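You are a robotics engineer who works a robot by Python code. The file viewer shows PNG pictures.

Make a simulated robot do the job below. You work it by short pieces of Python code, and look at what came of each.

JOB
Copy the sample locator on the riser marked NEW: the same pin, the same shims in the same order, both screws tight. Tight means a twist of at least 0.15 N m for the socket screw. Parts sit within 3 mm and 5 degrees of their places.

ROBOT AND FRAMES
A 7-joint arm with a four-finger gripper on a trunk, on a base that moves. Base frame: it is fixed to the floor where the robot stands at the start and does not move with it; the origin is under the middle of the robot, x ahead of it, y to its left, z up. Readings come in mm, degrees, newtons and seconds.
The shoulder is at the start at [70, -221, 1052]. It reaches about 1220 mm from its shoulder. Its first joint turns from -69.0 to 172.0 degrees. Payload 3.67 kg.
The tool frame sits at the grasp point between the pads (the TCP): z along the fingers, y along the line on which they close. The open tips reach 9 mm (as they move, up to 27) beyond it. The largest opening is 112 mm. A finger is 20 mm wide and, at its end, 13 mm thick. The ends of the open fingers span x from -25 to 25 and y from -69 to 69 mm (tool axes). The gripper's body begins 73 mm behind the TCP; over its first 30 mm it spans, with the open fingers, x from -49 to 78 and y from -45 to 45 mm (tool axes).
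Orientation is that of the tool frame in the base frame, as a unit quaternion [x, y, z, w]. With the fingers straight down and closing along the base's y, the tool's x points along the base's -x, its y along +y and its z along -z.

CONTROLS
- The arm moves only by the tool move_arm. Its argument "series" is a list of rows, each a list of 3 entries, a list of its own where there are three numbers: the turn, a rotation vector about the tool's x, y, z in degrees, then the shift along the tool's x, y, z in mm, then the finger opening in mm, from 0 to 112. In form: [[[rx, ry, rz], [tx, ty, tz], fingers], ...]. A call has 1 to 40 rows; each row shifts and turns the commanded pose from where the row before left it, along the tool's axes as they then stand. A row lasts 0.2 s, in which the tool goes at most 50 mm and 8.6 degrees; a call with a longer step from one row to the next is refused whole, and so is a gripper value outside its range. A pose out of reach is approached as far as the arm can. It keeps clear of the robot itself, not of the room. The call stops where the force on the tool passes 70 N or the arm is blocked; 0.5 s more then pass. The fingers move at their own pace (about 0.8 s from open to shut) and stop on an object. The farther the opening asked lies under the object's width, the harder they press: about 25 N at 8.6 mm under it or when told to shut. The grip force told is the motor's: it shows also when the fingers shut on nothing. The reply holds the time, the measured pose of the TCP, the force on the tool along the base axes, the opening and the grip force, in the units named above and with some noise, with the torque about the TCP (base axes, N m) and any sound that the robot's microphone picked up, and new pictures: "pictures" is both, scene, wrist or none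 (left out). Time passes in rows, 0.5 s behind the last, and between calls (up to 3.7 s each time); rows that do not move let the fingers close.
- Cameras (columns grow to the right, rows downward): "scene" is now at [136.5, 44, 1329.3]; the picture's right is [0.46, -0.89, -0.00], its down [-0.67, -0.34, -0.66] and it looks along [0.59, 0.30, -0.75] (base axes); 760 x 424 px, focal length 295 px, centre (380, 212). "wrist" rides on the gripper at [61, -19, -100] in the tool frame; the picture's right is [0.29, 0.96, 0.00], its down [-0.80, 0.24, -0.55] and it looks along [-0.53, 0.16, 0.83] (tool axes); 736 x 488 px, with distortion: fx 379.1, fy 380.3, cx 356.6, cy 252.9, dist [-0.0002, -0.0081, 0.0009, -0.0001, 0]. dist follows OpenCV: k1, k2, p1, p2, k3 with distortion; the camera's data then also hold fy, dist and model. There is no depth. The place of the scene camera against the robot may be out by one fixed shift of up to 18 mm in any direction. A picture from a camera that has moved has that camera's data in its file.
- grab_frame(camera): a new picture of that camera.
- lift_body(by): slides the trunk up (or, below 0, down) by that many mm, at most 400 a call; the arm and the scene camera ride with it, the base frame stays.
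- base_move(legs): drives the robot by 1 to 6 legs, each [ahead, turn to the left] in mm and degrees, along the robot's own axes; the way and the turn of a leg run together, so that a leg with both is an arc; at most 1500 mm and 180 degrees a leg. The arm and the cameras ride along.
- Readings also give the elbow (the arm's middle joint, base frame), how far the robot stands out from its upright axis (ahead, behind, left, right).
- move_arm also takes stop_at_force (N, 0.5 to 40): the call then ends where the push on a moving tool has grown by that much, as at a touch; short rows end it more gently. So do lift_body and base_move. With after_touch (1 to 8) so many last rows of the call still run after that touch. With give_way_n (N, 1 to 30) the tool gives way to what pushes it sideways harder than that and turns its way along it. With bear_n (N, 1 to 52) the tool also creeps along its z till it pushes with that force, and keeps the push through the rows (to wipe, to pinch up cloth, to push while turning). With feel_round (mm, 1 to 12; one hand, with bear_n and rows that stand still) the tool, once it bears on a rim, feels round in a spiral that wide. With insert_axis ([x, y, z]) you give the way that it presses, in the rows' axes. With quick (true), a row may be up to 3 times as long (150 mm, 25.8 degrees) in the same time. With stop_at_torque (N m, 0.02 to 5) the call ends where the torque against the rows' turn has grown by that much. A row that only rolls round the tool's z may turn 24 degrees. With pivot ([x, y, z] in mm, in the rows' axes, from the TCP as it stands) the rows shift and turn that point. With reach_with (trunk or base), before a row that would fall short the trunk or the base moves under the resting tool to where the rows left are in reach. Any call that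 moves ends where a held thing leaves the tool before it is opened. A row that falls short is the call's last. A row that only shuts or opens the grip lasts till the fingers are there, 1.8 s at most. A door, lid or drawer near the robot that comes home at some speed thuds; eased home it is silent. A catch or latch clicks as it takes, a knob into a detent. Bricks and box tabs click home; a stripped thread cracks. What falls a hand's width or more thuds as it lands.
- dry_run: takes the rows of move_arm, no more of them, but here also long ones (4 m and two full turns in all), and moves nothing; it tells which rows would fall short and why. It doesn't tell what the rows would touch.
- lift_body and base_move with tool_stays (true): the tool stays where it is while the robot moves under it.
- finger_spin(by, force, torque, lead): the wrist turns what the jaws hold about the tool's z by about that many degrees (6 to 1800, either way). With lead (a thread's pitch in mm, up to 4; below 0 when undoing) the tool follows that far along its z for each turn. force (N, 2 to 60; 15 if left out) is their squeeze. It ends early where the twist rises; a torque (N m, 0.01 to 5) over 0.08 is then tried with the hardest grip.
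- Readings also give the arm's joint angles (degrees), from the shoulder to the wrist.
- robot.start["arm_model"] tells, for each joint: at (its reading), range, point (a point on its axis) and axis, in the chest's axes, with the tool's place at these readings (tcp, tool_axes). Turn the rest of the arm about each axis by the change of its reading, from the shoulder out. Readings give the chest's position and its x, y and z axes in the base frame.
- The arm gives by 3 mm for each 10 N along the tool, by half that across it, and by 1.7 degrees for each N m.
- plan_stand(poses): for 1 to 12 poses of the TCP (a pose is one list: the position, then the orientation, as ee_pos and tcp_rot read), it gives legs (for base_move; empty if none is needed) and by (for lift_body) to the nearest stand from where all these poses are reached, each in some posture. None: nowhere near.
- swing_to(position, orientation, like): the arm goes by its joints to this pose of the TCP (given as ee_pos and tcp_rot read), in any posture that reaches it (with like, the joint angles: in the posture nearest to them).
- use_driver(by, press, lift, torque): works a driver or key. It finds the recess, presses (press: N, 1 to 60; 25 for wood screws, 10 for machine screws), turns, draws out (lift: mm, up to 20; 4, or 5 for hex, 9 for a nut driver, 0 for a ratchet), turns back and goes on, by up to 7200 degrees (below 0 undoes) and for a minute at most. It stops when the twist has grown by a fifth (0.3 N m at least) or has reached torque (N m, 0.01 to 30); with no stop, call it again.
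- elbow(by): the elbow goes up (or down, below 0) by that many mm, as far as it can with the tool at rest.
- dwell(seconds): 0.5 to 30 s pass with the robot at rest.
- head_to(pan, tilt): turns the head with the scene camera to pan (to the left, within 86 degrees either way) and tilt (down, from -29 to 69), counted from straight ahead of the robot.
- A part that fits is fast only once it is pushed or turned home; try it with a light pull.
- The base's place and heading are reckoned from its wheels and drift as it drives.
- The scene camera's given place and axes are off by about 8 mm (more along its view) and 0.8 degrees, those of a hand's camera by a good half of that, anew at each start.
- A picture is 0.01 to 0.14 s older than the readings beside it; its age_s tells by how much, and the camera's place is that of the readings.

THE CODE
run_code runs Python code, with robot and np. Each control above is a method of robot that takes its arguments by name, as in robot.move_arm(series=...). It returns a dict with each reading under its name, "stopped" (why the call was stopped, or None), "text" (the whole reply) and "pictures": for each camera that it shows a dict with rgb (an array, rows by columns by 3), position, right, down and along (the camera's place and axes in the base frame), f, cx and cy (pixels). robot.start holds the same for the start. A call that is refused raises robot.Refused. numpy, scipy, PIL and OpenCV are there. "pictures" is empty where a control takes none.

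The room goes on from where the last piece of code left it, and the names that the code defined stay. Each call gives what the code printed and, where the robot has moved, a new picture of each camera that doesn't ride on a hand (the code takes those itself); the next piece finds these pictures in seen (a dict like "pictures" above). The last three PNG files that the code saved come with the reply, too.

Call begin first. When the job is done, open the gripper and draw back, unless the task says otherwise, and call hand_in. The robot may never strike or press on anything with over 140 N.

Request:
begin()

```text
The code runs in /workdir/runs/start0.
t: 0.0
ee_pos: [336.9, 284.2, 1126.0]
tcp_rot: [0.001, 1.0, 0.0, 0.0]
ft_force: [-0.3, 0.1, 0.0]
ft_torque: [-0.02, 0.02, -0.01]
width: 112.0
gripper_force: 0.0
joint angles: [123.3, -1.8, 101.5, 108.7, 124.6, 88.1, -66.6]
elbow: [499.1, -172.0, 1343.4]
trunk travel left (down, up): [-500.0, 340.0]
robot x, y, heading: [1.8, 1.2, -0.1]
stands out: [596.0, 280.0, 362.0, 300.0]
chest position: [0.5, 0.0, 1052.1]
chest axes: [[1.0, 0.0, -0.0002], [0.0, 1.0, 0.0001], [0.0002, -0.0001, 1.0]]
head pan, tilt: [27.1, 48.7]
at 0 s; pictures: scene
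```

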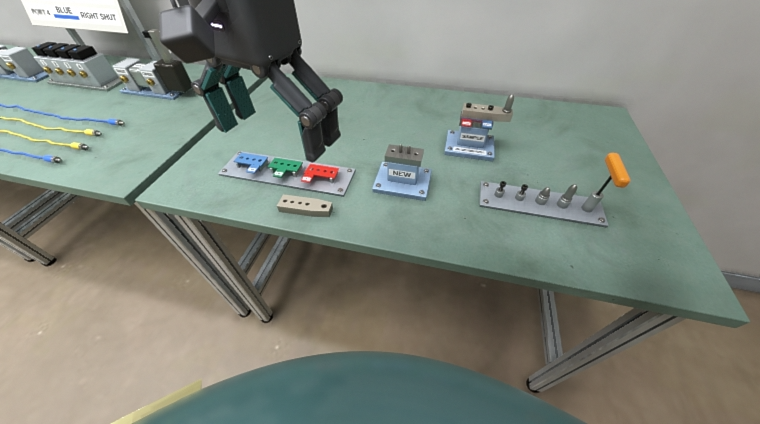

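```python
import numpy as np, cv2
from PIL import Image
s=robot.start
for k,v in s.items():
    if k not in('pictures',): print(k, v if k!='text' else '')
for k,v in s['pictures'].items():
    print(k,{a:b for a,b in v.items() if a!='rgb'})
r=robot.grab_frame(camera='wrist')
print(r.keys())
p=r['pictures']['wrist']
print({a:b for a,b in p.items() if a!='rgb'})
Image.fromarray(p['rgb']).save('w.png')
im=s['pictures']['scene']['rgb']
Image.fromarray(im[70:250,200:660]).resize((1840,720),Image.LANCZOS).save('s.png')
```

```text
stopped None
text 
t 0.0
ee_pos [336.9, 284.2, 1126.0]
tcp_rot [0.001, 1.0, 0.0, 0.0]
ft_force [-0.3, 0.1, 0.0]
ft_torque [-0.02, 0.02, -0.01]
width 112.0
gripper_force 0.0
joint angles [123.3, -1.8, 101.5, 108.7, 124.6, 88.1, -66.6]
elbow [499.1, -172.0, 1343.4]
trunk travel left (down, up) [-500.0, 340.0]
robot x, y, heading [1.8, 1.2, -0.1]
stands out [596.0, 280.0, 362.0, 300.0]
chest position [0.5, 0.0, 1052.1]
chest axes [[1.0, 0.0, -0.0002], [0.0, 1.0, 0.0001], [0.0002, -0.0001, 1.0]]
head pan, tilt [27.1, 48.7]
arm_model {'at': [123.28, -1.76, 101.54, 108.68, 124.59, 88.11, -66.63], 'range': [[-66.0, 170.0], [-23.0, 147.0], [-147.0, 147.0], [2.0, 144.0], [-164.0, 164.0], [-115.0, 115.0], [-172.0, 172.0]], 'point': [[69.8, -136.1, 0.1], [69.8, -221.4, 0.1], [200.2, -216.6, 85.7], [499.4, -169.6, 290.9], [466.0, -16.1, 306.6], [336.9, 283.5, 295.9], [336.9, 283.5, 240.9]], 'axis': [[0.0, -1.0, 0.0001], [0.5489, -0.0001, -0.8359], [0.8355, 0.0307, 0.5487], [-0.5327, -0.2, 0.8224], [-0.3955, 0.9179, -0.033], [-0.9184, -0.3957, -0.0007], [0.0006, 0.0003, -1.0]], 'slides': [False, False, False, False, False, False, False], 'tcp': [337.0, 283.5, 74.4], 'tool_axes': [[-1.0, 0.0009, -0.0006], [0.0009, 1.0, 0.0003], [0.0006, 0.0003, -1.0]]}
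scene {'position': array([ 136.5,   44. , 1329.3]), 'right': array([ 4.550e-01, -8.905e-01, -1.000e-04]), 'down': array([-0.6696, -0.3421, -0.6593]), 'along': array([ 0.587 ,  0.3001, -0.7519]), 'f': 294.6, 'cx': 380.0, 'cy': 212.0, 'age_s': 0.016}
wrist {'position': array([ 275.5,  263.8, 1224.9]), 'right': array([-2.868e-01,  9.580e-01, -3.000e-04]), 'down': array([0.7973, 0.2388, 0.5542]), 'along': array([ 0.531 ,  0.1586, -0.8325]), 'f': 379.1, 'cx': 356.6, 'cy': 252.9, 'fy': 380.3, 'dist': array([-0.0002, -0.0081,  0.0009, -0.0001,  0.    ]), 'model': 'radial', 'age_s': 0.039}
dict_keys(['stopped', 'text', 'taken', 'pictures'])
{'position': array([ 275.5,  263.8, 1224.9]), 'right': array([-2.868e-01,  9.580e-01, -3.000e-04]), 'down': array([0.7973, 0.2388, 0.5542]), 'along': array([ 0.531 ,  0.1586, -0.8325]), 'f': 379.1, 'cx': 356.6, 'cy': 252.9, 'fy': 380.3, 'dist': array([-0.0002, -0.0081,  0.0009, -0.0001,  0.    ]), 'model': 'radial', 'age_s': 0.039}
at 0 s; pictures: w.png, s.png
```

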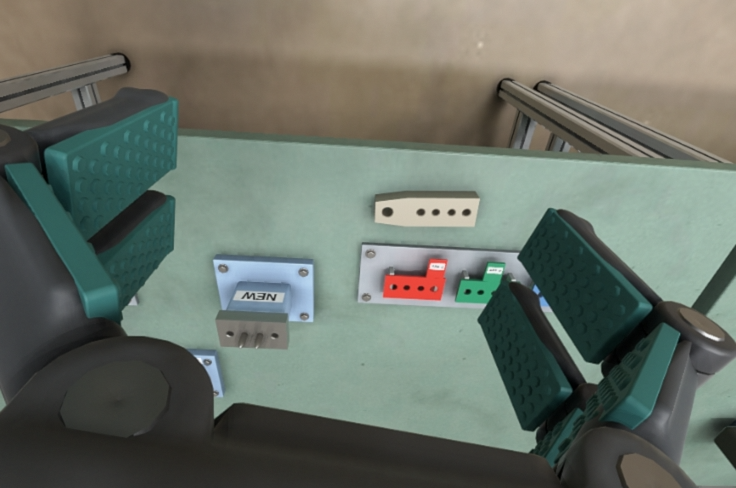

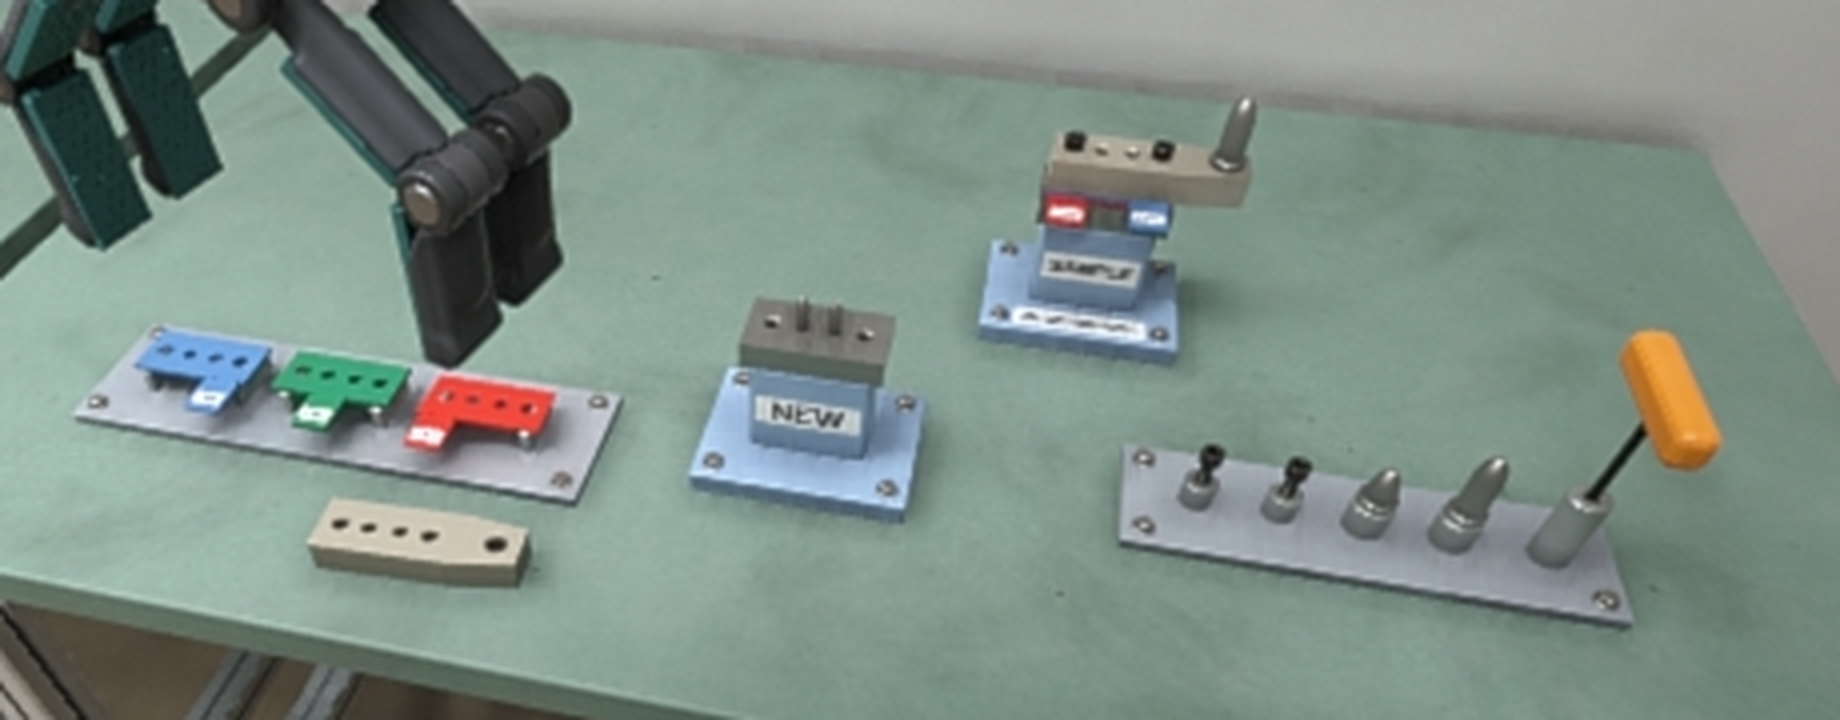

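```python
from scipy.spatial.transform import Rotation as Rot
np.set_printoptions(precision=2,suppress=True,linewidth=150)
def ray(p,u,v):
    fy=p.get('fy',p['f'])
    if 'dist' in p:
        K=np.array([[p['f'],0,p['cx']],[0,fy,p['cy']],[0,0,1.]])
        x,y=cv2.undistortPoints(np.array([[[u,v]]],float),K,np.array(p['dist'],float))[0,0]
    else:
        x,y=(u-p['cx'])/p['f'],(v-p['cy'])/fy
    d=np.array(p['right'])*x+np.array(p['down'])*y+np.array(p['along'])
    return np.array(p['position'],float),d/np.linalg.norm(d)
def onz(p,u,v,z):
    o,d=ray(p,u,v); return o+d*(z-o[2])/d[2]
def proj(p,X):
    X=np.atleast_2d(np.array(X,float))-np.array(p['position'])
    c=np.stack([X@np.array(p['right']),X@np.array(p['down']),X@np.array(p['along'])],1)
    fy=p.get('fy',p['f'])
    K=np.array([[p['f'],0,p['cx']],[0,fy,p['cy']],[0,0,1.]])
    uv,_=cv2.projectPoints(c,np.zeros(3),np.zeros(3),K,np.array(p.get('dist',np.zeros(5)),float))
    return uv[:,0]
def tri(obs):
    A=np.zeros((3,3));b=np.zeros(3)
    for p,u,v in obs:
        o,d=ray(p,u,v);M=np.eye(3)-np.outer(d,d);A+=M;b+=M@o
    X=np.linalg.solve(A,b)
    return X,[np.round(proj(p,X)[0]-[u,v],1) for p,u,v in obs]
S0=s['pictures']['scene'];W0=p
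def sc(u,v): return (200+(u+.5)/4-.5,70+(v+.5)/4-.5)
for n,a,b in [('blk pin hole',sc(496,544),(387,212)),('blk h1',sc(340,524),(467,212)),('NEW base FR screw',sc(887,488),(223,268)),('NEW base FL',sc(713,460),(303,272)),('NEW top holeL',sc(772,322),(274,336)),('NEW top holeR',sc(865,335),(230,334)),('tray FR',sc(562,480),(370,254)),('tray BR',sc(598,402),(366,297))]:
    print(n,*tri([(S0,*a),(W0,*b)]))
```

```text
blk pin hole [451.5  345.19 867.3 ] [array([-2.7,  1.9]), array([-4.5,  4.7])]
blk h1 [421.89 422.05 876.02] [array([-2.6,  1.2]), array([-4.7,  3.4])]
NEW base FR screw [598.71 180.55 846.42] [array([-2.7,  3.9]), array([-4.4,  7.5])]
NEW base FL [569.39 277.41 853.24] [array([-2.6,  3.3]), array([-4.1,  6.6])]
NEW top holeL [616.03 262.98 922.78] [array([-2.1,  4.1]), array([-3.7,  8.4])]
NEW top holeR [631.81 213.78 919.5 ] [array([-2.2,  4.4]), array([-4. ,  8.8])]
tray FR [518.16 347.91 853.2 ] [array([-2.5,  2.4]), array([-4.1,  5.3])]
tray BR [585.45 364.32 851.78] [array([-2.3,  2.8]), array([-3.6,  5.7])]
at 0 s; pictures: none, as the robot has not moved
```

```python
LAST={'r':robot.start}
def upd(r):
    LAST['r']=r; return r
def pose(r=None):
    r=r or LAST['r']; return np.array(r['ee_pos'],float),Rot.from_quat(r['tcp_rot'])
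def Rdown(yaw,tilt=0,roll=0):
    # yaw about base z of the standard down pose; tilt about tool y; roll about tool x
    return Rot.from_euler('z',yaw,degrees=True)*Rot.from_quat([0,1,0,0])*Rot.from_euler('y',tilt,degrees=True)*Rot.from_euler('x',roll,degrees=True)
def mkrows(p0,R0,p1,R1,g,step=40,astep=7,n=None):
    dv=(R0.inv()*R1).as_rotvec(degrees=True)
    if n is None: n=max(1,int(np.ceil(max(np.linalg.norm(p1-p0)/step,np.linalg.norm(dv)/astep))))
    rows=[];R=R0
    for i in range(n):
        rows.append([list(map(float,dv/n)),list(map(float,R.inv().apply((p1-p0)/n))),float(g)])
        R=R*Rot.from_rotvec(dv/n,degrees=True)
    return rows
G={'g':112}
def st(r=None,tag=''):
    r=r or LAST['r']
    p,R=pose(r); e=(R*Rdown(0).inv()).as_euler('ZYX',degrees=True)
    print(tag,'pos',p,'ypr',e,'F',r['ft_force'],'T',r['ft_torque'],'w',r['width'],'gf',r['gripper_force'],'stop',r['stopped'],'t',r['t'])
def goto(p1=None,R1=None,g=None,step=40,astep=7,hold=0,pr=True,**kw):
    p0,R0=pose()
    p1=p0 if p1 is None else np.array(p1,float); R1=R0 if R1 is None else R1
    if g is not None: G['g']=g
    rows=mkrows(p0,R0,p1,R1,G['g'],step,astep)+[[[0,0,0],[0,0,0],float(G['g'])]]*hold
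    while rows:
        r=upd(robot.move_arm(series=rows[:40],**kw)); rows=rows[40:]
        if r['stopped']: break
    if pr: st(r)
    return r
PIC={}
def snap(name,cam='wrist',save=True):
    p=robot.grab_frame(camera=cam)['pictures'][cam]; p['ee']=pose(); PIC[name]=p
    if save: Image.fromarray(p['rgb']).save(name+'.png')
    return p
def crop(p,box,k,fn):
    if isinstance(p,str): p=PIC[p]
    x0,y0,x1,y1=box
    Image.fromarray(p['rgb'][y0:y1,x0:x1]).resize(((x1-x0)*k,(y1-y0)*k),Image.BICUBIC).save(fn)
for n,a,z in [('sample blk L',sc(1075,140),945),('sample blk R',sc(1165,152),945),('samp pin',sc(1230,162),940),('screw1',sc(1198,490),865),('screw2',sc(1282,505),865),('pinA',sc(1368,520),865),('pinB',sc(1455,535),865),('key',sc(1550,555),855)]:
    print(n,onz(S0,*a,z))
r=goto([700,170,1090],Rdown(17),hold=1)
print(r['text'])
snap('a1')
```

```text
sample blk L [863.25 162.42 945.  ]
sample blk R [874.54 107.88 945.  ]
samp pin [890.57  69.36 940.  ]
screw1 [672.14  19.78 865.  ]
screw2 [681.36 -23.93 865.  ]
pinA [690.86 -67.6  865.  ]
pinB [ 700.4  -110.74  865.  ]
key [ 720.01 -161.17  855.  ]
 pos [ 699.5  170.5 1091.8] ypr [17.02 -0.02  0.11] F [0.5, -0.6, 0.1] T [0.04, 0.02, -0.01] w 112.0 gf 0.1 stop None t 2.7
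t: 2.7
ee_pos: [699.5, 170.5, 1091.8]
tcp_rot: [-0.148, 0.989, 0.001, 0.0]
ft_force: [0.5, -0.6, 0.1]
ft_torque: [0.04, 0.02, -0.01]
width: 112.0
gripper_force: 0.1
joint angles: [110.2, 10.8, 93.1, 85.2, 109.5, 98.1, -120.5]
elbow: [555.3, -284.6, 1232.1]
joints allow a turn about the tool's z of: [320.0, -50.0]
trunk travel left (down, up): [-500.0, 340.0]
robot x, y, heading: [1.8, 1.2, -0.1]
stands out: [752.0, 280.0, 300.0, 358.0]
chest position: [0.6, 0.0, 1052.1]
chest axes: [[1.0, 0.0, -0.0003], [0.0, 1.0, 0.0001], [0.0003, -0.0001, 1.0]]
head pan, tilt: [27.1, 48.7]
at 3 s; pictures: scene, a1.png
```

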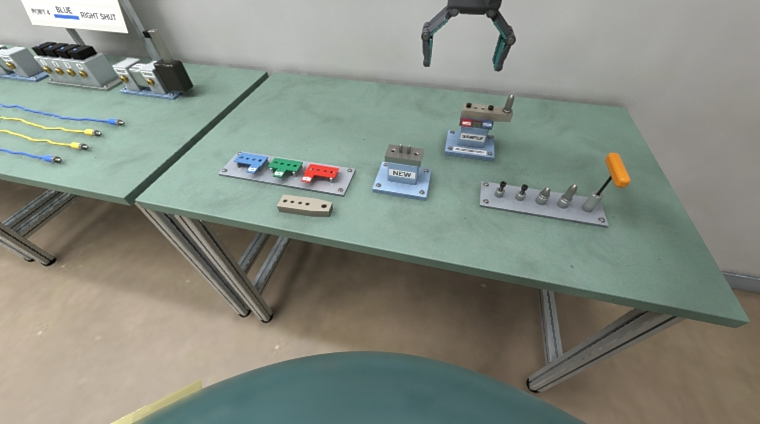

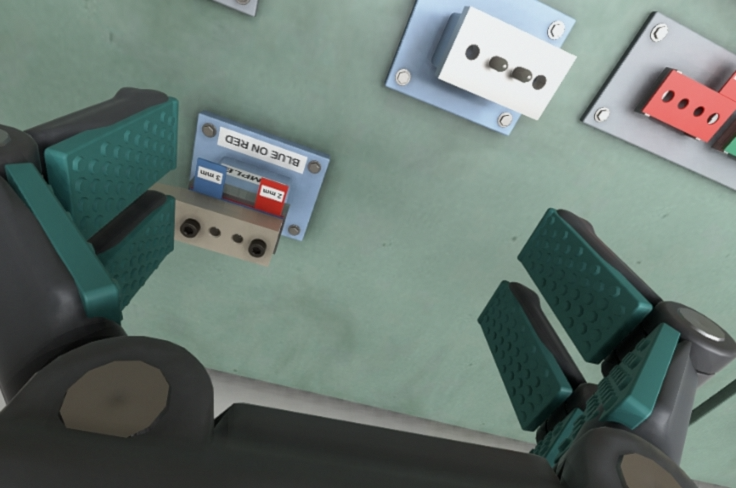

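```python
A1=PIC['a1']
print(tri([(S0,*sc(1075,140)),(A1,257,247)]),tri([(S0,*sc(1163,150)),(A1,190,229)]))
print(tri([(W0,274,336),(A1,540,82)]),tri([(W0,230,334),(A1,473,52)]))
print(tri([(W0,366,297),(A1,602,115)]),tri([(W0,370,254),(A1,659,33)]))
r=goto([760,95,1050],Rdown(5,-15),hold=1)
snap('a2')
crop('a2',(150,50,550,350),3,'c.png')
```

```text
(array([794.86, 152.35, 981.04]), [array([-0.5, -0.1]), array([-1.6, -0.5])]) (array([809.63, 107.6 , 978.16]), [array([-1.9,  0.2]), array([-6.9, -1. ])])
(array([614.65, 264.51, 910.38]), [array([-0.2, -0.2]), array([0.2, 0.4])]) (array([626.87, 214.29, 909.36]), [array([-0.6, -0.5]), array([0.6, 1.2])])
(array([592.65, 371.94, 829.64]), [array([ 0., -0.]), array([-0.1, -0. ])]) (array([523.66, 355.33, 830.65]), [array([-0.1, -0.1]), array([0.1, 0.2])])
 pos [ 760.2   93.9 1049.4] ypr [  5.21 -14.72  -0.1 ] F [-0.2, -0.6, 0.9] T [-0.02, 0.0, 0.02] w 112.0 gf 0.1 stop None t 4.0
at 4 s; pictures: scene, a2.png, c.png
```

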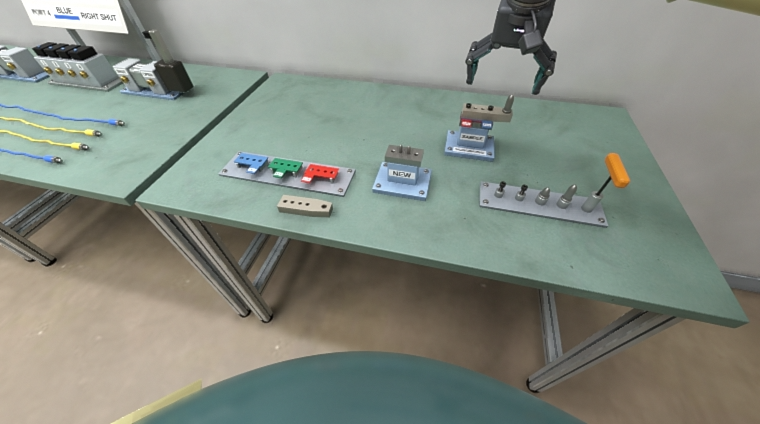

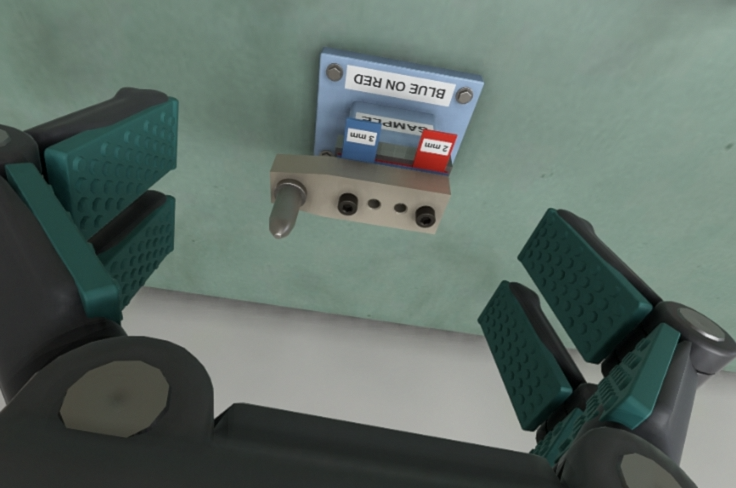

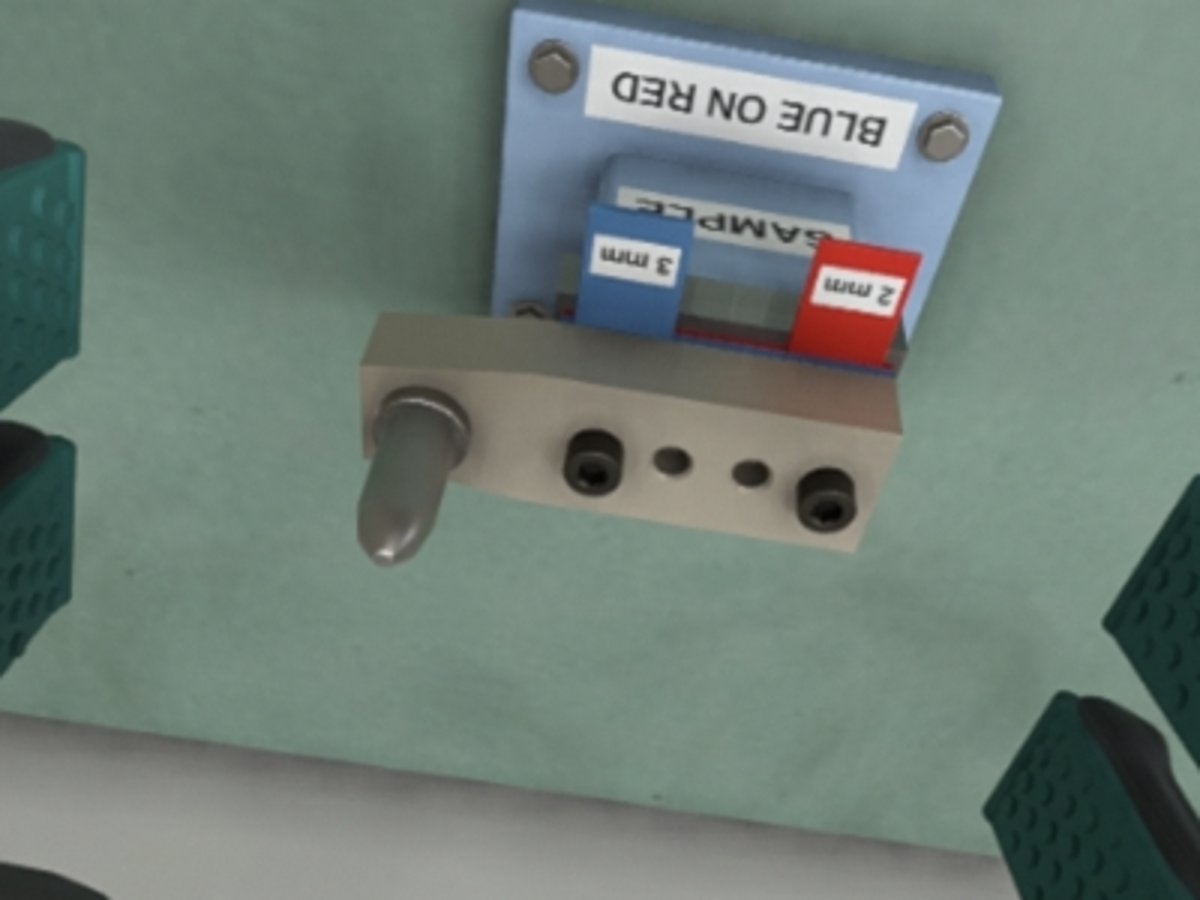

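```python
A2=PIC['a2']
for n,a,b in [('scrL',(257,247),(425,219)),('scrR',(190,229),(347,206)),('baseFL',(314,167),(464,95)),('baseFR',(208,130),(334,72))]:
    print(n,*tri([(A1,*a),(A2,*b)]))
r=goto([700,20,1090],Rdown(5,-15),hold=1)
r=goto([640,-70,1060],Rdown(5,-10),hold=1)
snap('a3')
r=goto([580,-60,1010],Rdown(0,-20),hold=1)
snap('a4')
```

```text
scrL [822.41 157.1  942.86] [array([-0.6,  0.7]), array([ 0.5, -1. ])]
scrR [837.5 107.7 939.4] [array([-0.2,  0.2]), array([ 0.1, -0.2])]
baseFL [782.76 174.51 832.11] [array([ 0.1, -0.2]), array([-0.2,  0.3])]
baseFR [804.57  74.42 836.3 ] [array([-0.,  0.]), array([-0., -0.])]
 pos [ 699.5   21.  1089.4] ypr [  4.72 -15.2    0.18] F [-0.4, -0.4, -0.3] T [0.02, 0.02, -0.02] w 112.0 gf 0.1 stop None t 5.3
 pos [ 640.9  -72.  1059.9] ypr [  5.32 -10.21  -0.24] F [0.2, 0.8, -0.2] T [0.05, -0.01, -0.01] w 112.0 gf 0.2 stop None t 6.5
 pos [ 579.7  -56.9 1010.3] ypr [ -0.38 -20.15   0.18] F [-0.2, -0.3, -1.3] T [-0.01, 0.02, -0.03] w 112.0 gf 0.0 stop None t 7.4
at 7 s; pictures: scene, a3.png, a4.png
```

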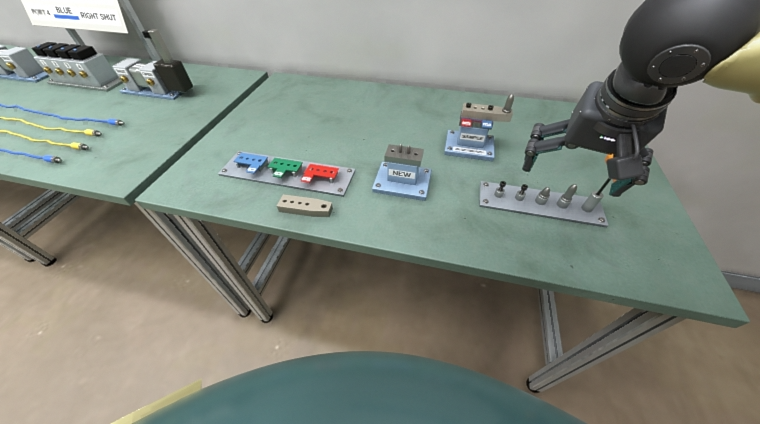

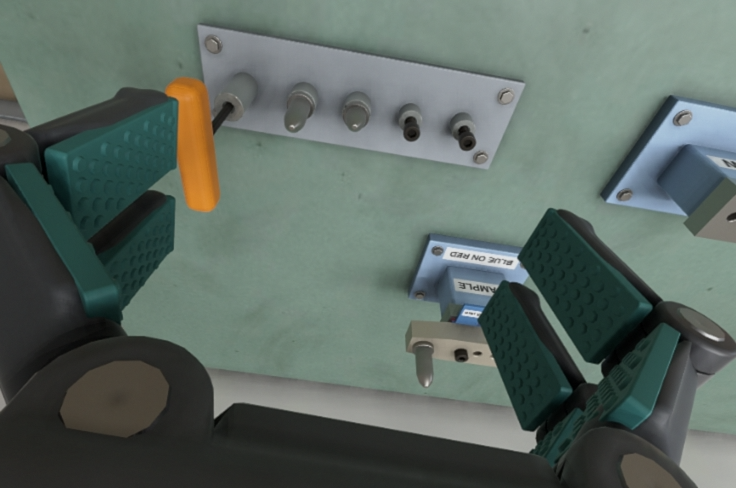

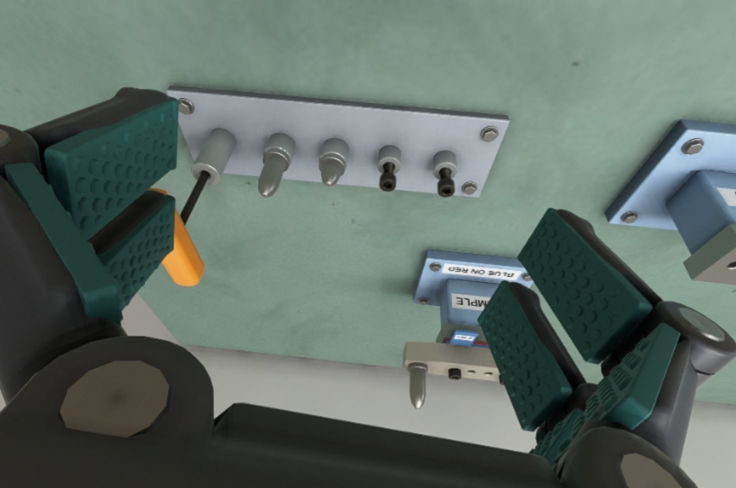

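```python
for i in range(6):
    r=upd(robot.dwell(seconds=0.5)); st(r)
def settle(n=2):
    P=[];Q=[]
    for i in range(n):
        r=upd(robot.dwell(seconds=0.5)); p,R=pose(r);P.append(p);Q.append(R.as_quat())
    return np.mean(P,0),Rot.from_quat(Q).mean()
snap('a4b',save=False)
print(PIC['a4b']['position'],PIC['a4']['position'])
crop('a4b',(160,80,520,260),4,'c.png')
```

```text
pos [ 579.8  -56.9 1010.7] ypr [ -0.26 -19.92   0.16] F [-0.8, -0.2, -0.2] T [-0.05, -0.02, -0.01] w 112.0 gf 0.0 stop None t 7.9
 pos [ 579.9  -56.9 1010.7] ypr [ -0.26 -19.92   0.16] F [0.5, -0.2, 0.4] T [0.01, 0.0, 0.0] w 112.0 gf 0.1 stop None t 8.4
 pos [ 579.9  -56.9 1010.7] ypr [ -0.26 -19.92   0.16] F [0.2, 0.5, -0.6] T [0.03, 0.02, -0.03] w 112.0 gf 0.0 stop None t 8.9
 pos [ 579.9  -56.9 1010.7] ypr [ -0.26 -19.92   0.16] F [-0.3, 0.0, 1.1] T [0.01, -0.01, -0.04] w 112.0 gf 0.1 stop None t 9.4
 pos [ 579.9  -56.9 1010.7] ypr [ -0.26 -19.92   0.16] F [0.1, 0.5, -0.5] T [-0.03, -0.04, -0.02] w 112.0 gf 0.2 stop None t 9.9
 pos [ 579.9  -56.9 1010.7] ypr [ -0.26 -19.92   0.16] F [-0.6, 0.0, -0.3] T [-0.01, 0.0, 0.0] w 112.0 gf 0.1 stop None t 10.4
[ 489.3  -76.5 1084. ] [ 487.6  -76.  1083.3]
at 10 s; pictures: scene, c.png
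```

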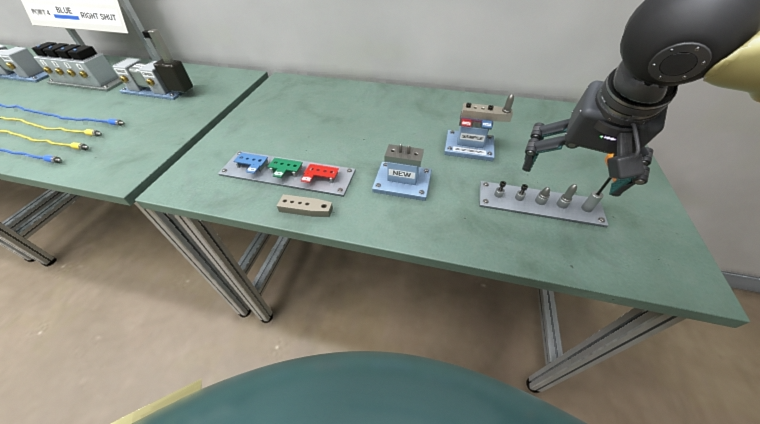

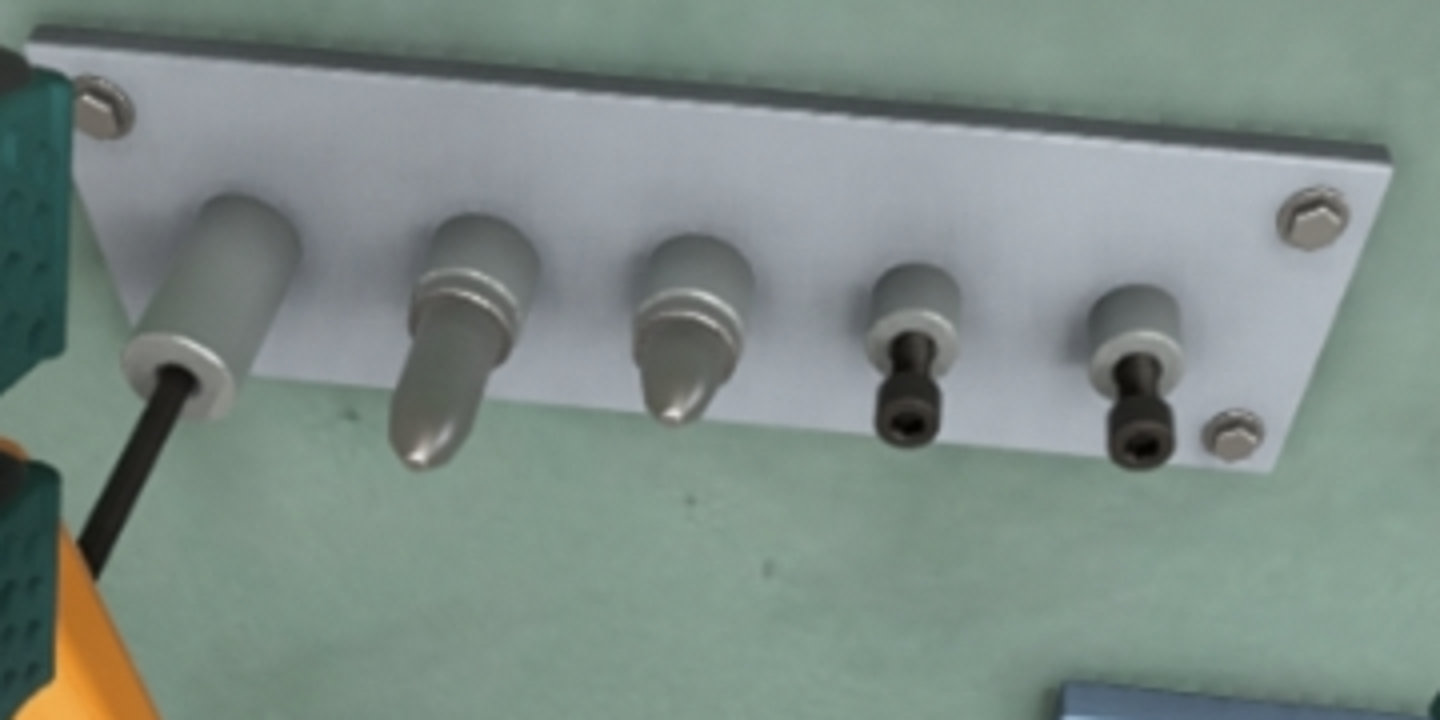

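```python
CAL=np.array([-0.531,0.1586,0.8325])
def go(p1=None,R1=None,g=None,w=0.7,**kw):
    r=goto(p1,R1,g,pr=False,**kw)
    if r['stopped']: st(r,'STOP'); print(r['text']); return r
    r2=upd(robot.dwell(seconds=w)); st(r2)
    return r
def view(name,T,R,d,save=False):
    p=np.array(T)-d*R.apply(CAL)
    go(p,R,w=1.0); return snap(name,save=save)
go([580,60,1060],Rdown(5,-5))
TN=np.array([621,239,905.])
view('n1',TN,Rdown(15,0),110)
view('n2',TN,Rdown(15,20),80)
view('n3',TN,Rdown(-45,0),100)
view('n4',TN,Rdown(-105,0),100)
view('n5',TN,Rdown(-165,10),100)
def sheet(names,fn,cols=2):
    ims=[PIC[n]['rgb'] for n in names]
    while len(ims)%cols: ims.append(ims[0]*0)
    Image.fromarray(np.vstack([np.hstack(ims[i:i+cols]) for i in range(0,len(ims),cols)])).save(fn)
sheet(['n1','n2','n3','n4','n5'],'c.png')
print(LAST['r']['text'])
```

```text
pos [ 580.1   58.9 1058.7] ypr [ 4.94 -5.04 -0.22] F [-1.1, -0.4, -0.9] T [0.03, -0.02, -0.01] w 112.0 gf 0.1 stop None t 12.4
 pos [567.7 206.7 996.3] ypr [14.93  0.13 -0.1 ] F [0.9, 0.4, -0.1] T [0.02, -0.02, 0.0] w 112.0 gf 0.0 stop None t 14.8
 pos [609.7 223.  982. ] ypr [15.37 19.93  0.49] F [-0.4, 0.7, 0.0] T [0.02, 0.03, -0.04] w 112.0 gf 0.0 stop None t 16.8
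 pos [570.  265.  989.4] ypr [-45.28   0.06  -0.15] F [-0.8, 0.1, -0.2] T [0.0, 0.03, -0.03] w 112.0 gf 0.1 stop None t 20.1
 pos [619.9 295.3 989.2] ypr [-104.63   -0.16    0.02] F [-0.1, 0.3, -0.2] T [0.0, -0.05, -0.02] w 112.0 gf 0.0 stop None t 23.3
 pos [654.1 262.1 995.6] ypr [-165.21   10.14    0.28] F [0.5, 0.2, 0.3] T [-0.02, 0.01, 0.02] w 112.0 gf 0.0 stop None t 26.6
t: 26.6
ee_pos: [654.1, 262.1, 995.6]
tcp_rot: [0.988, 0.128, 0.088, -0.009]
ft_force: [0.5, 0.2, 0.3]
mean force: [-0.06, 0.27, 0.01]
ft_torque: [-0.02, 0.01, 0.02]
width: 112.0
gripper_force: 0.0
joint angles: [129.4, -0.8, 64.6, 93.1, 121.4, 63.8, 65.7]
elbow: [482.9, -181.6, 1369.5]
trunk travel left (down, up): [-500.0, 340.0]
robot x, y, heading: [1.8, 1.2, -0.1]
stands out: [713.0, 280.0, 342.0, 300.0]
chest position: [-0.2, -1.0, 1052.7]
chest axes: [[1.0, 0.0, -0.0002], [0.0, 1.0, 0.0001], [0.0002, -0.0001, 1.0]]
head pan, tilt: [27.1, 48.7]
at 27 s; pictures: scene, c.png
```

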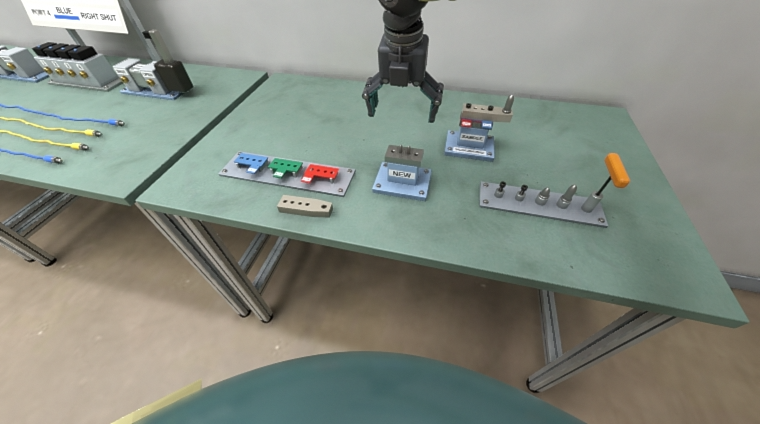

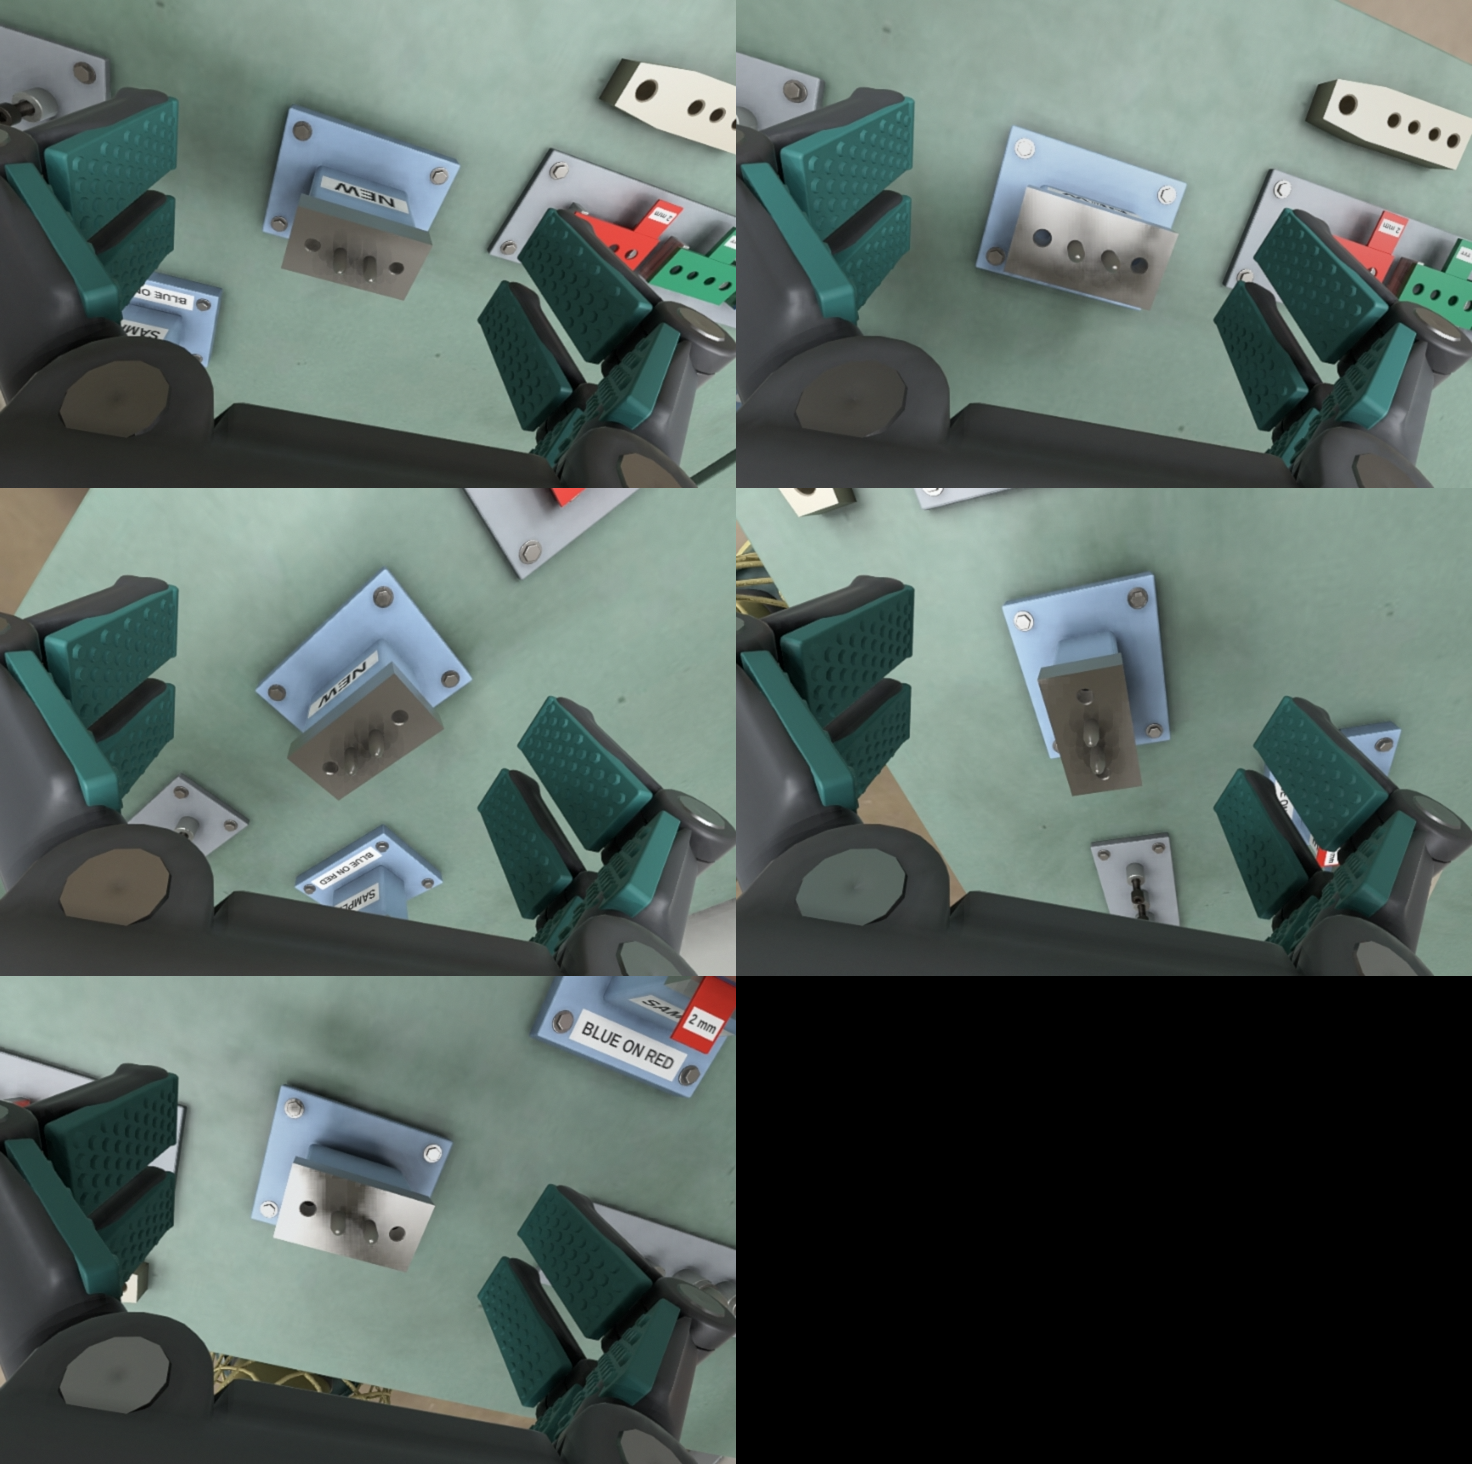

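```python
crop('n1',(240,90,490,320),5,'c1.png');crop('n2',(230,110,480,340),5,'c2.png');crop('n3',(240,70,490,320),5,'c3.png')
```

```text
at 27 s; pictures: c1.png, c2.png, c3.png
```

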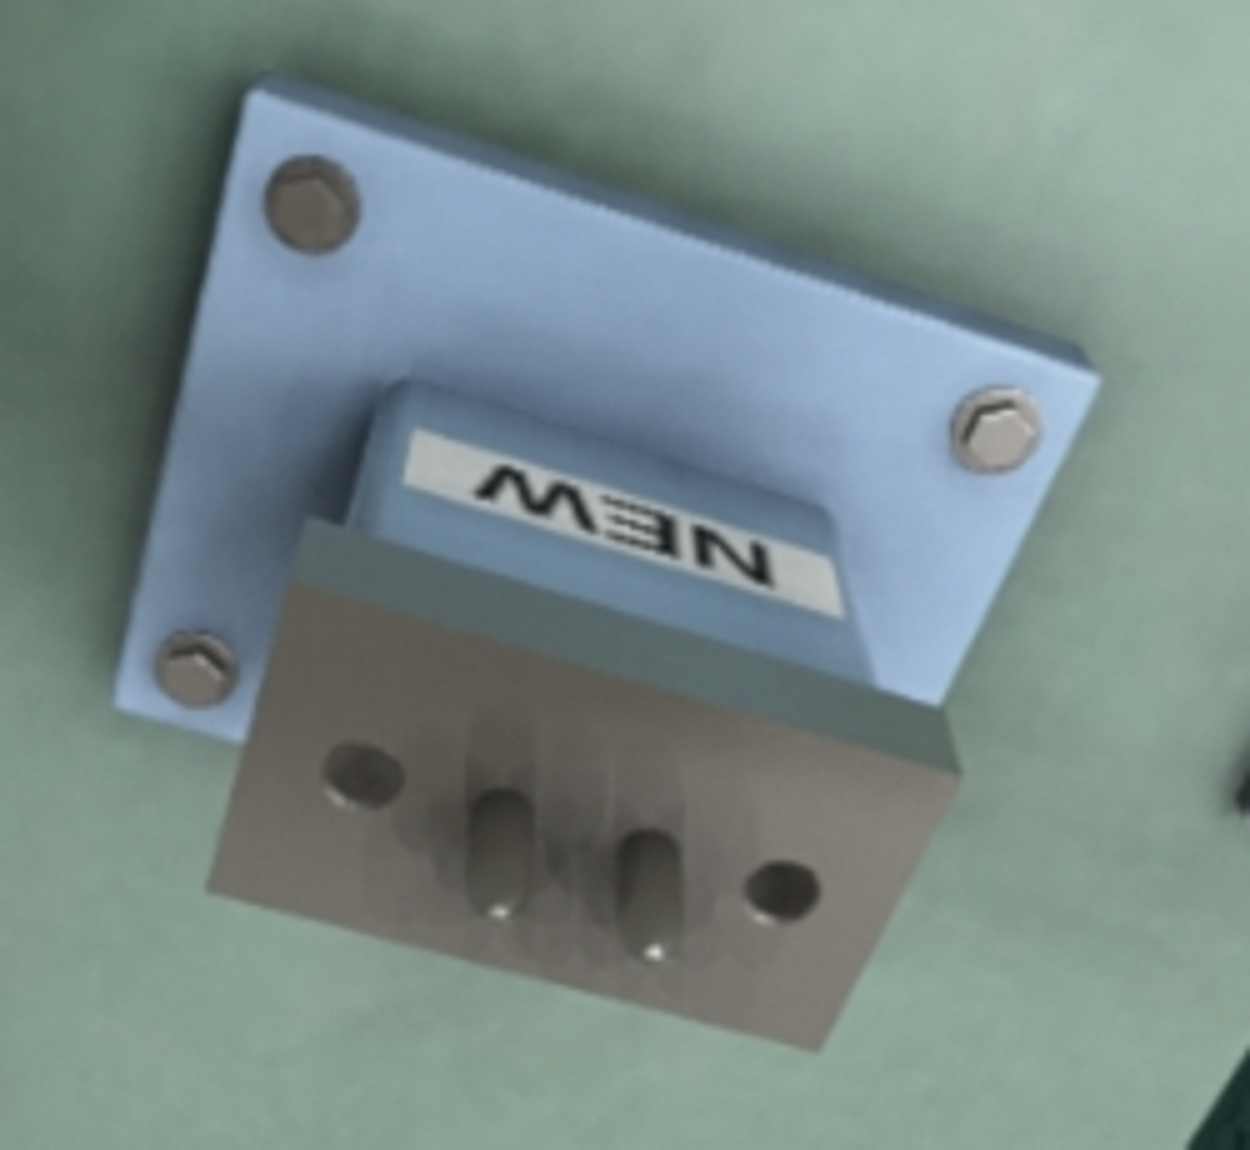

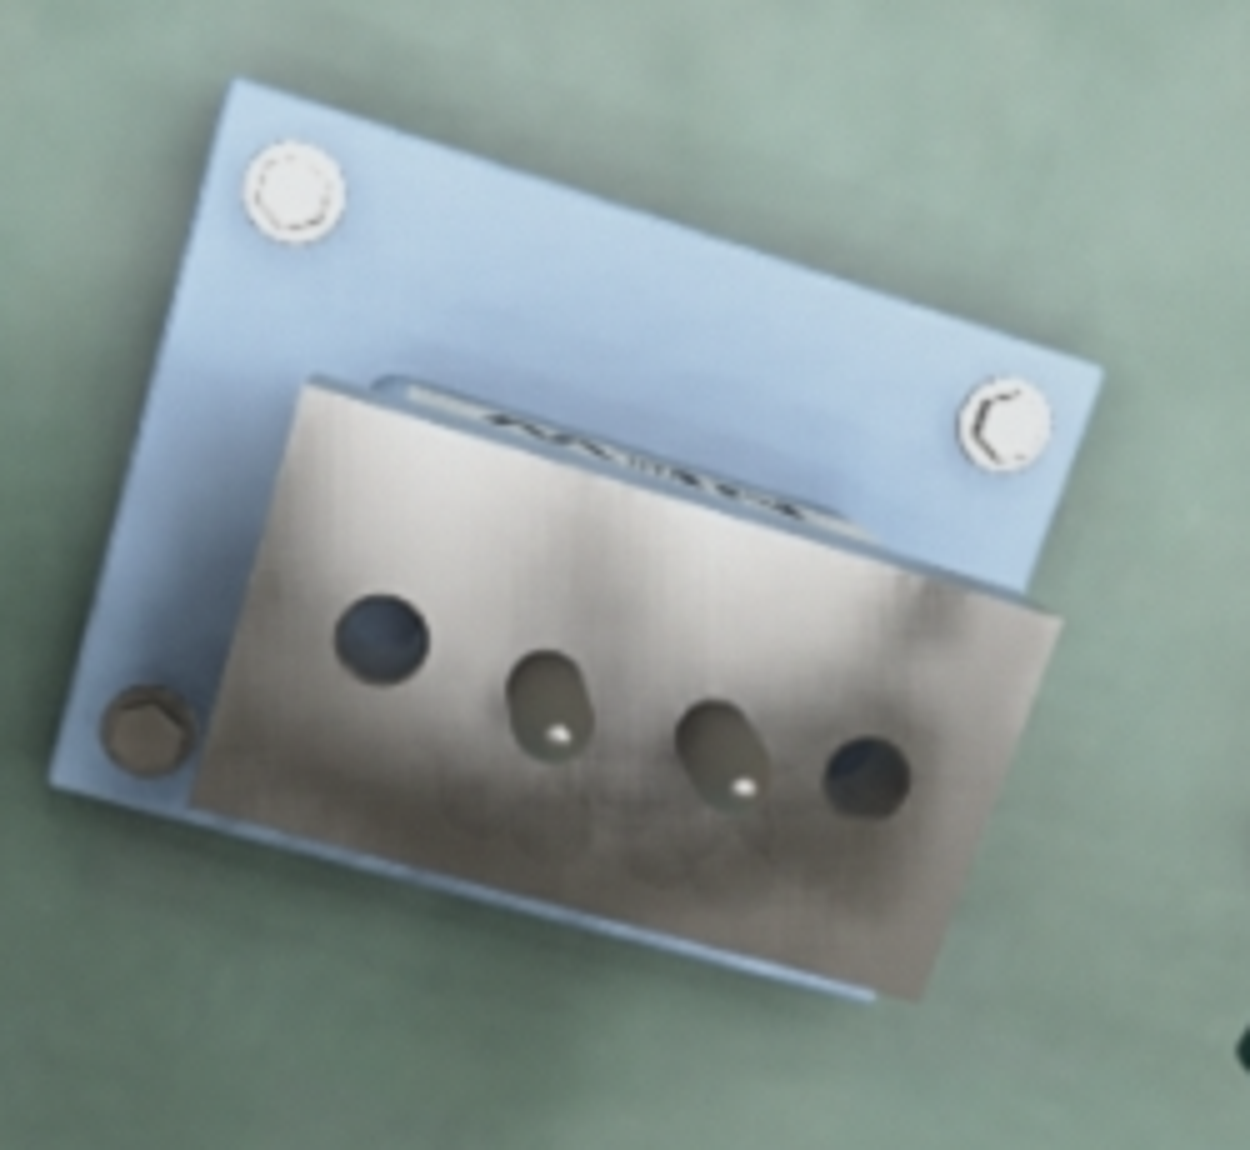

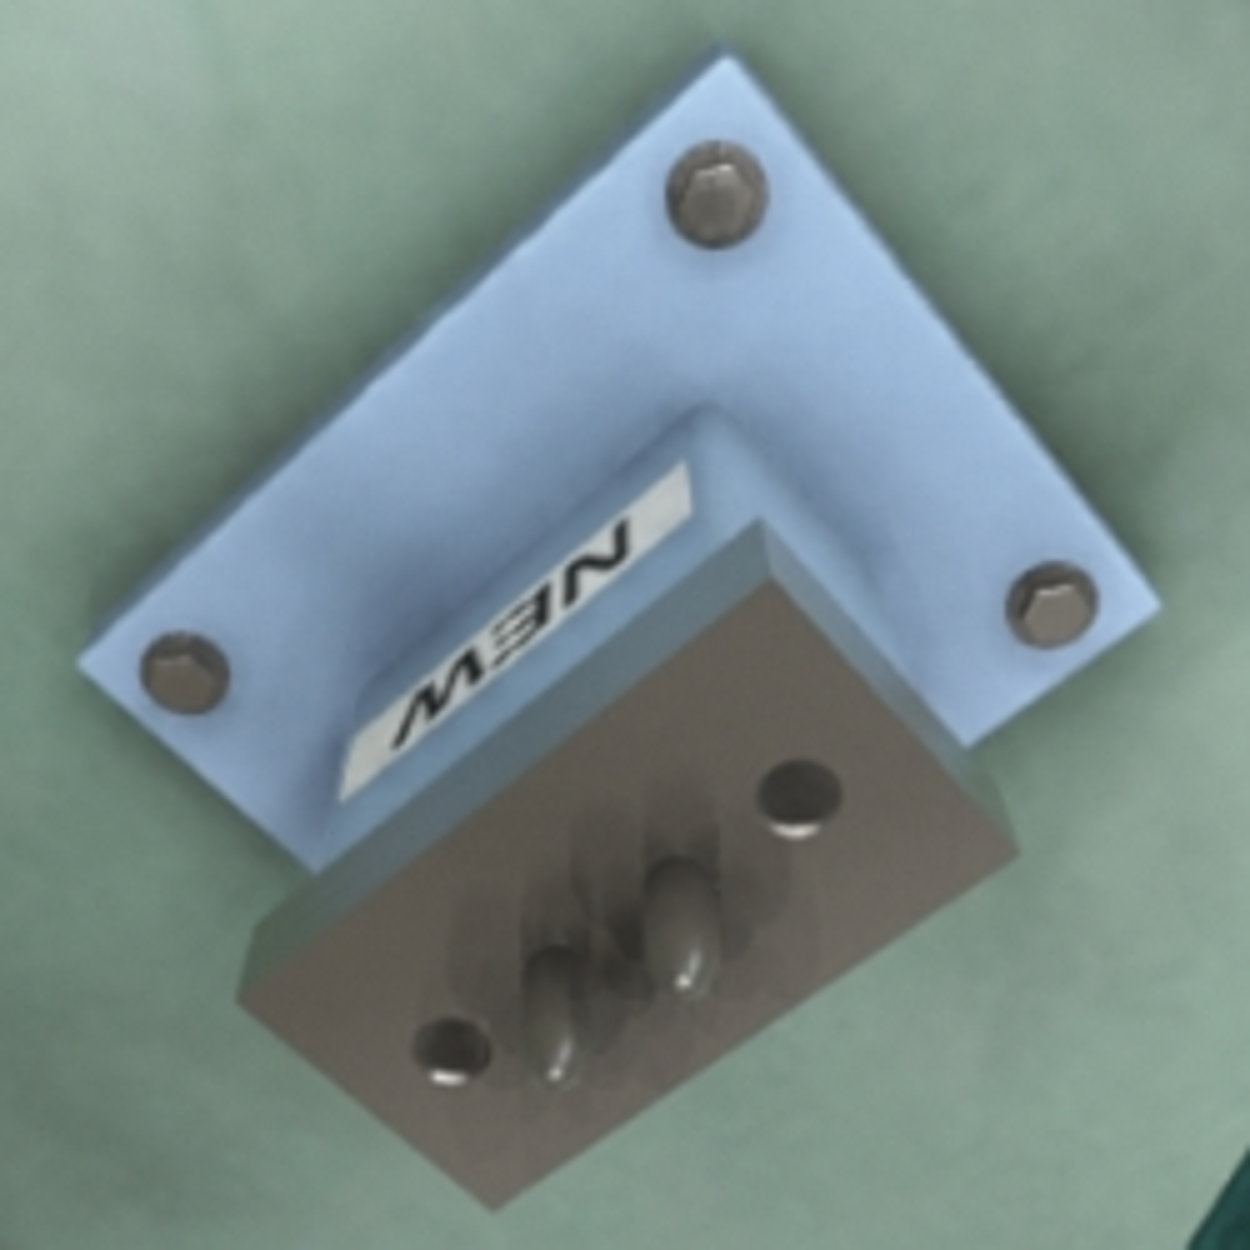

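```python
crop('n4',(240,70,490,320),5,'c1.png');crop('n5',(230,90,480,320),5,'c2.png')
```

```text
at 27 s; pictures: c1.png, c2.png
```

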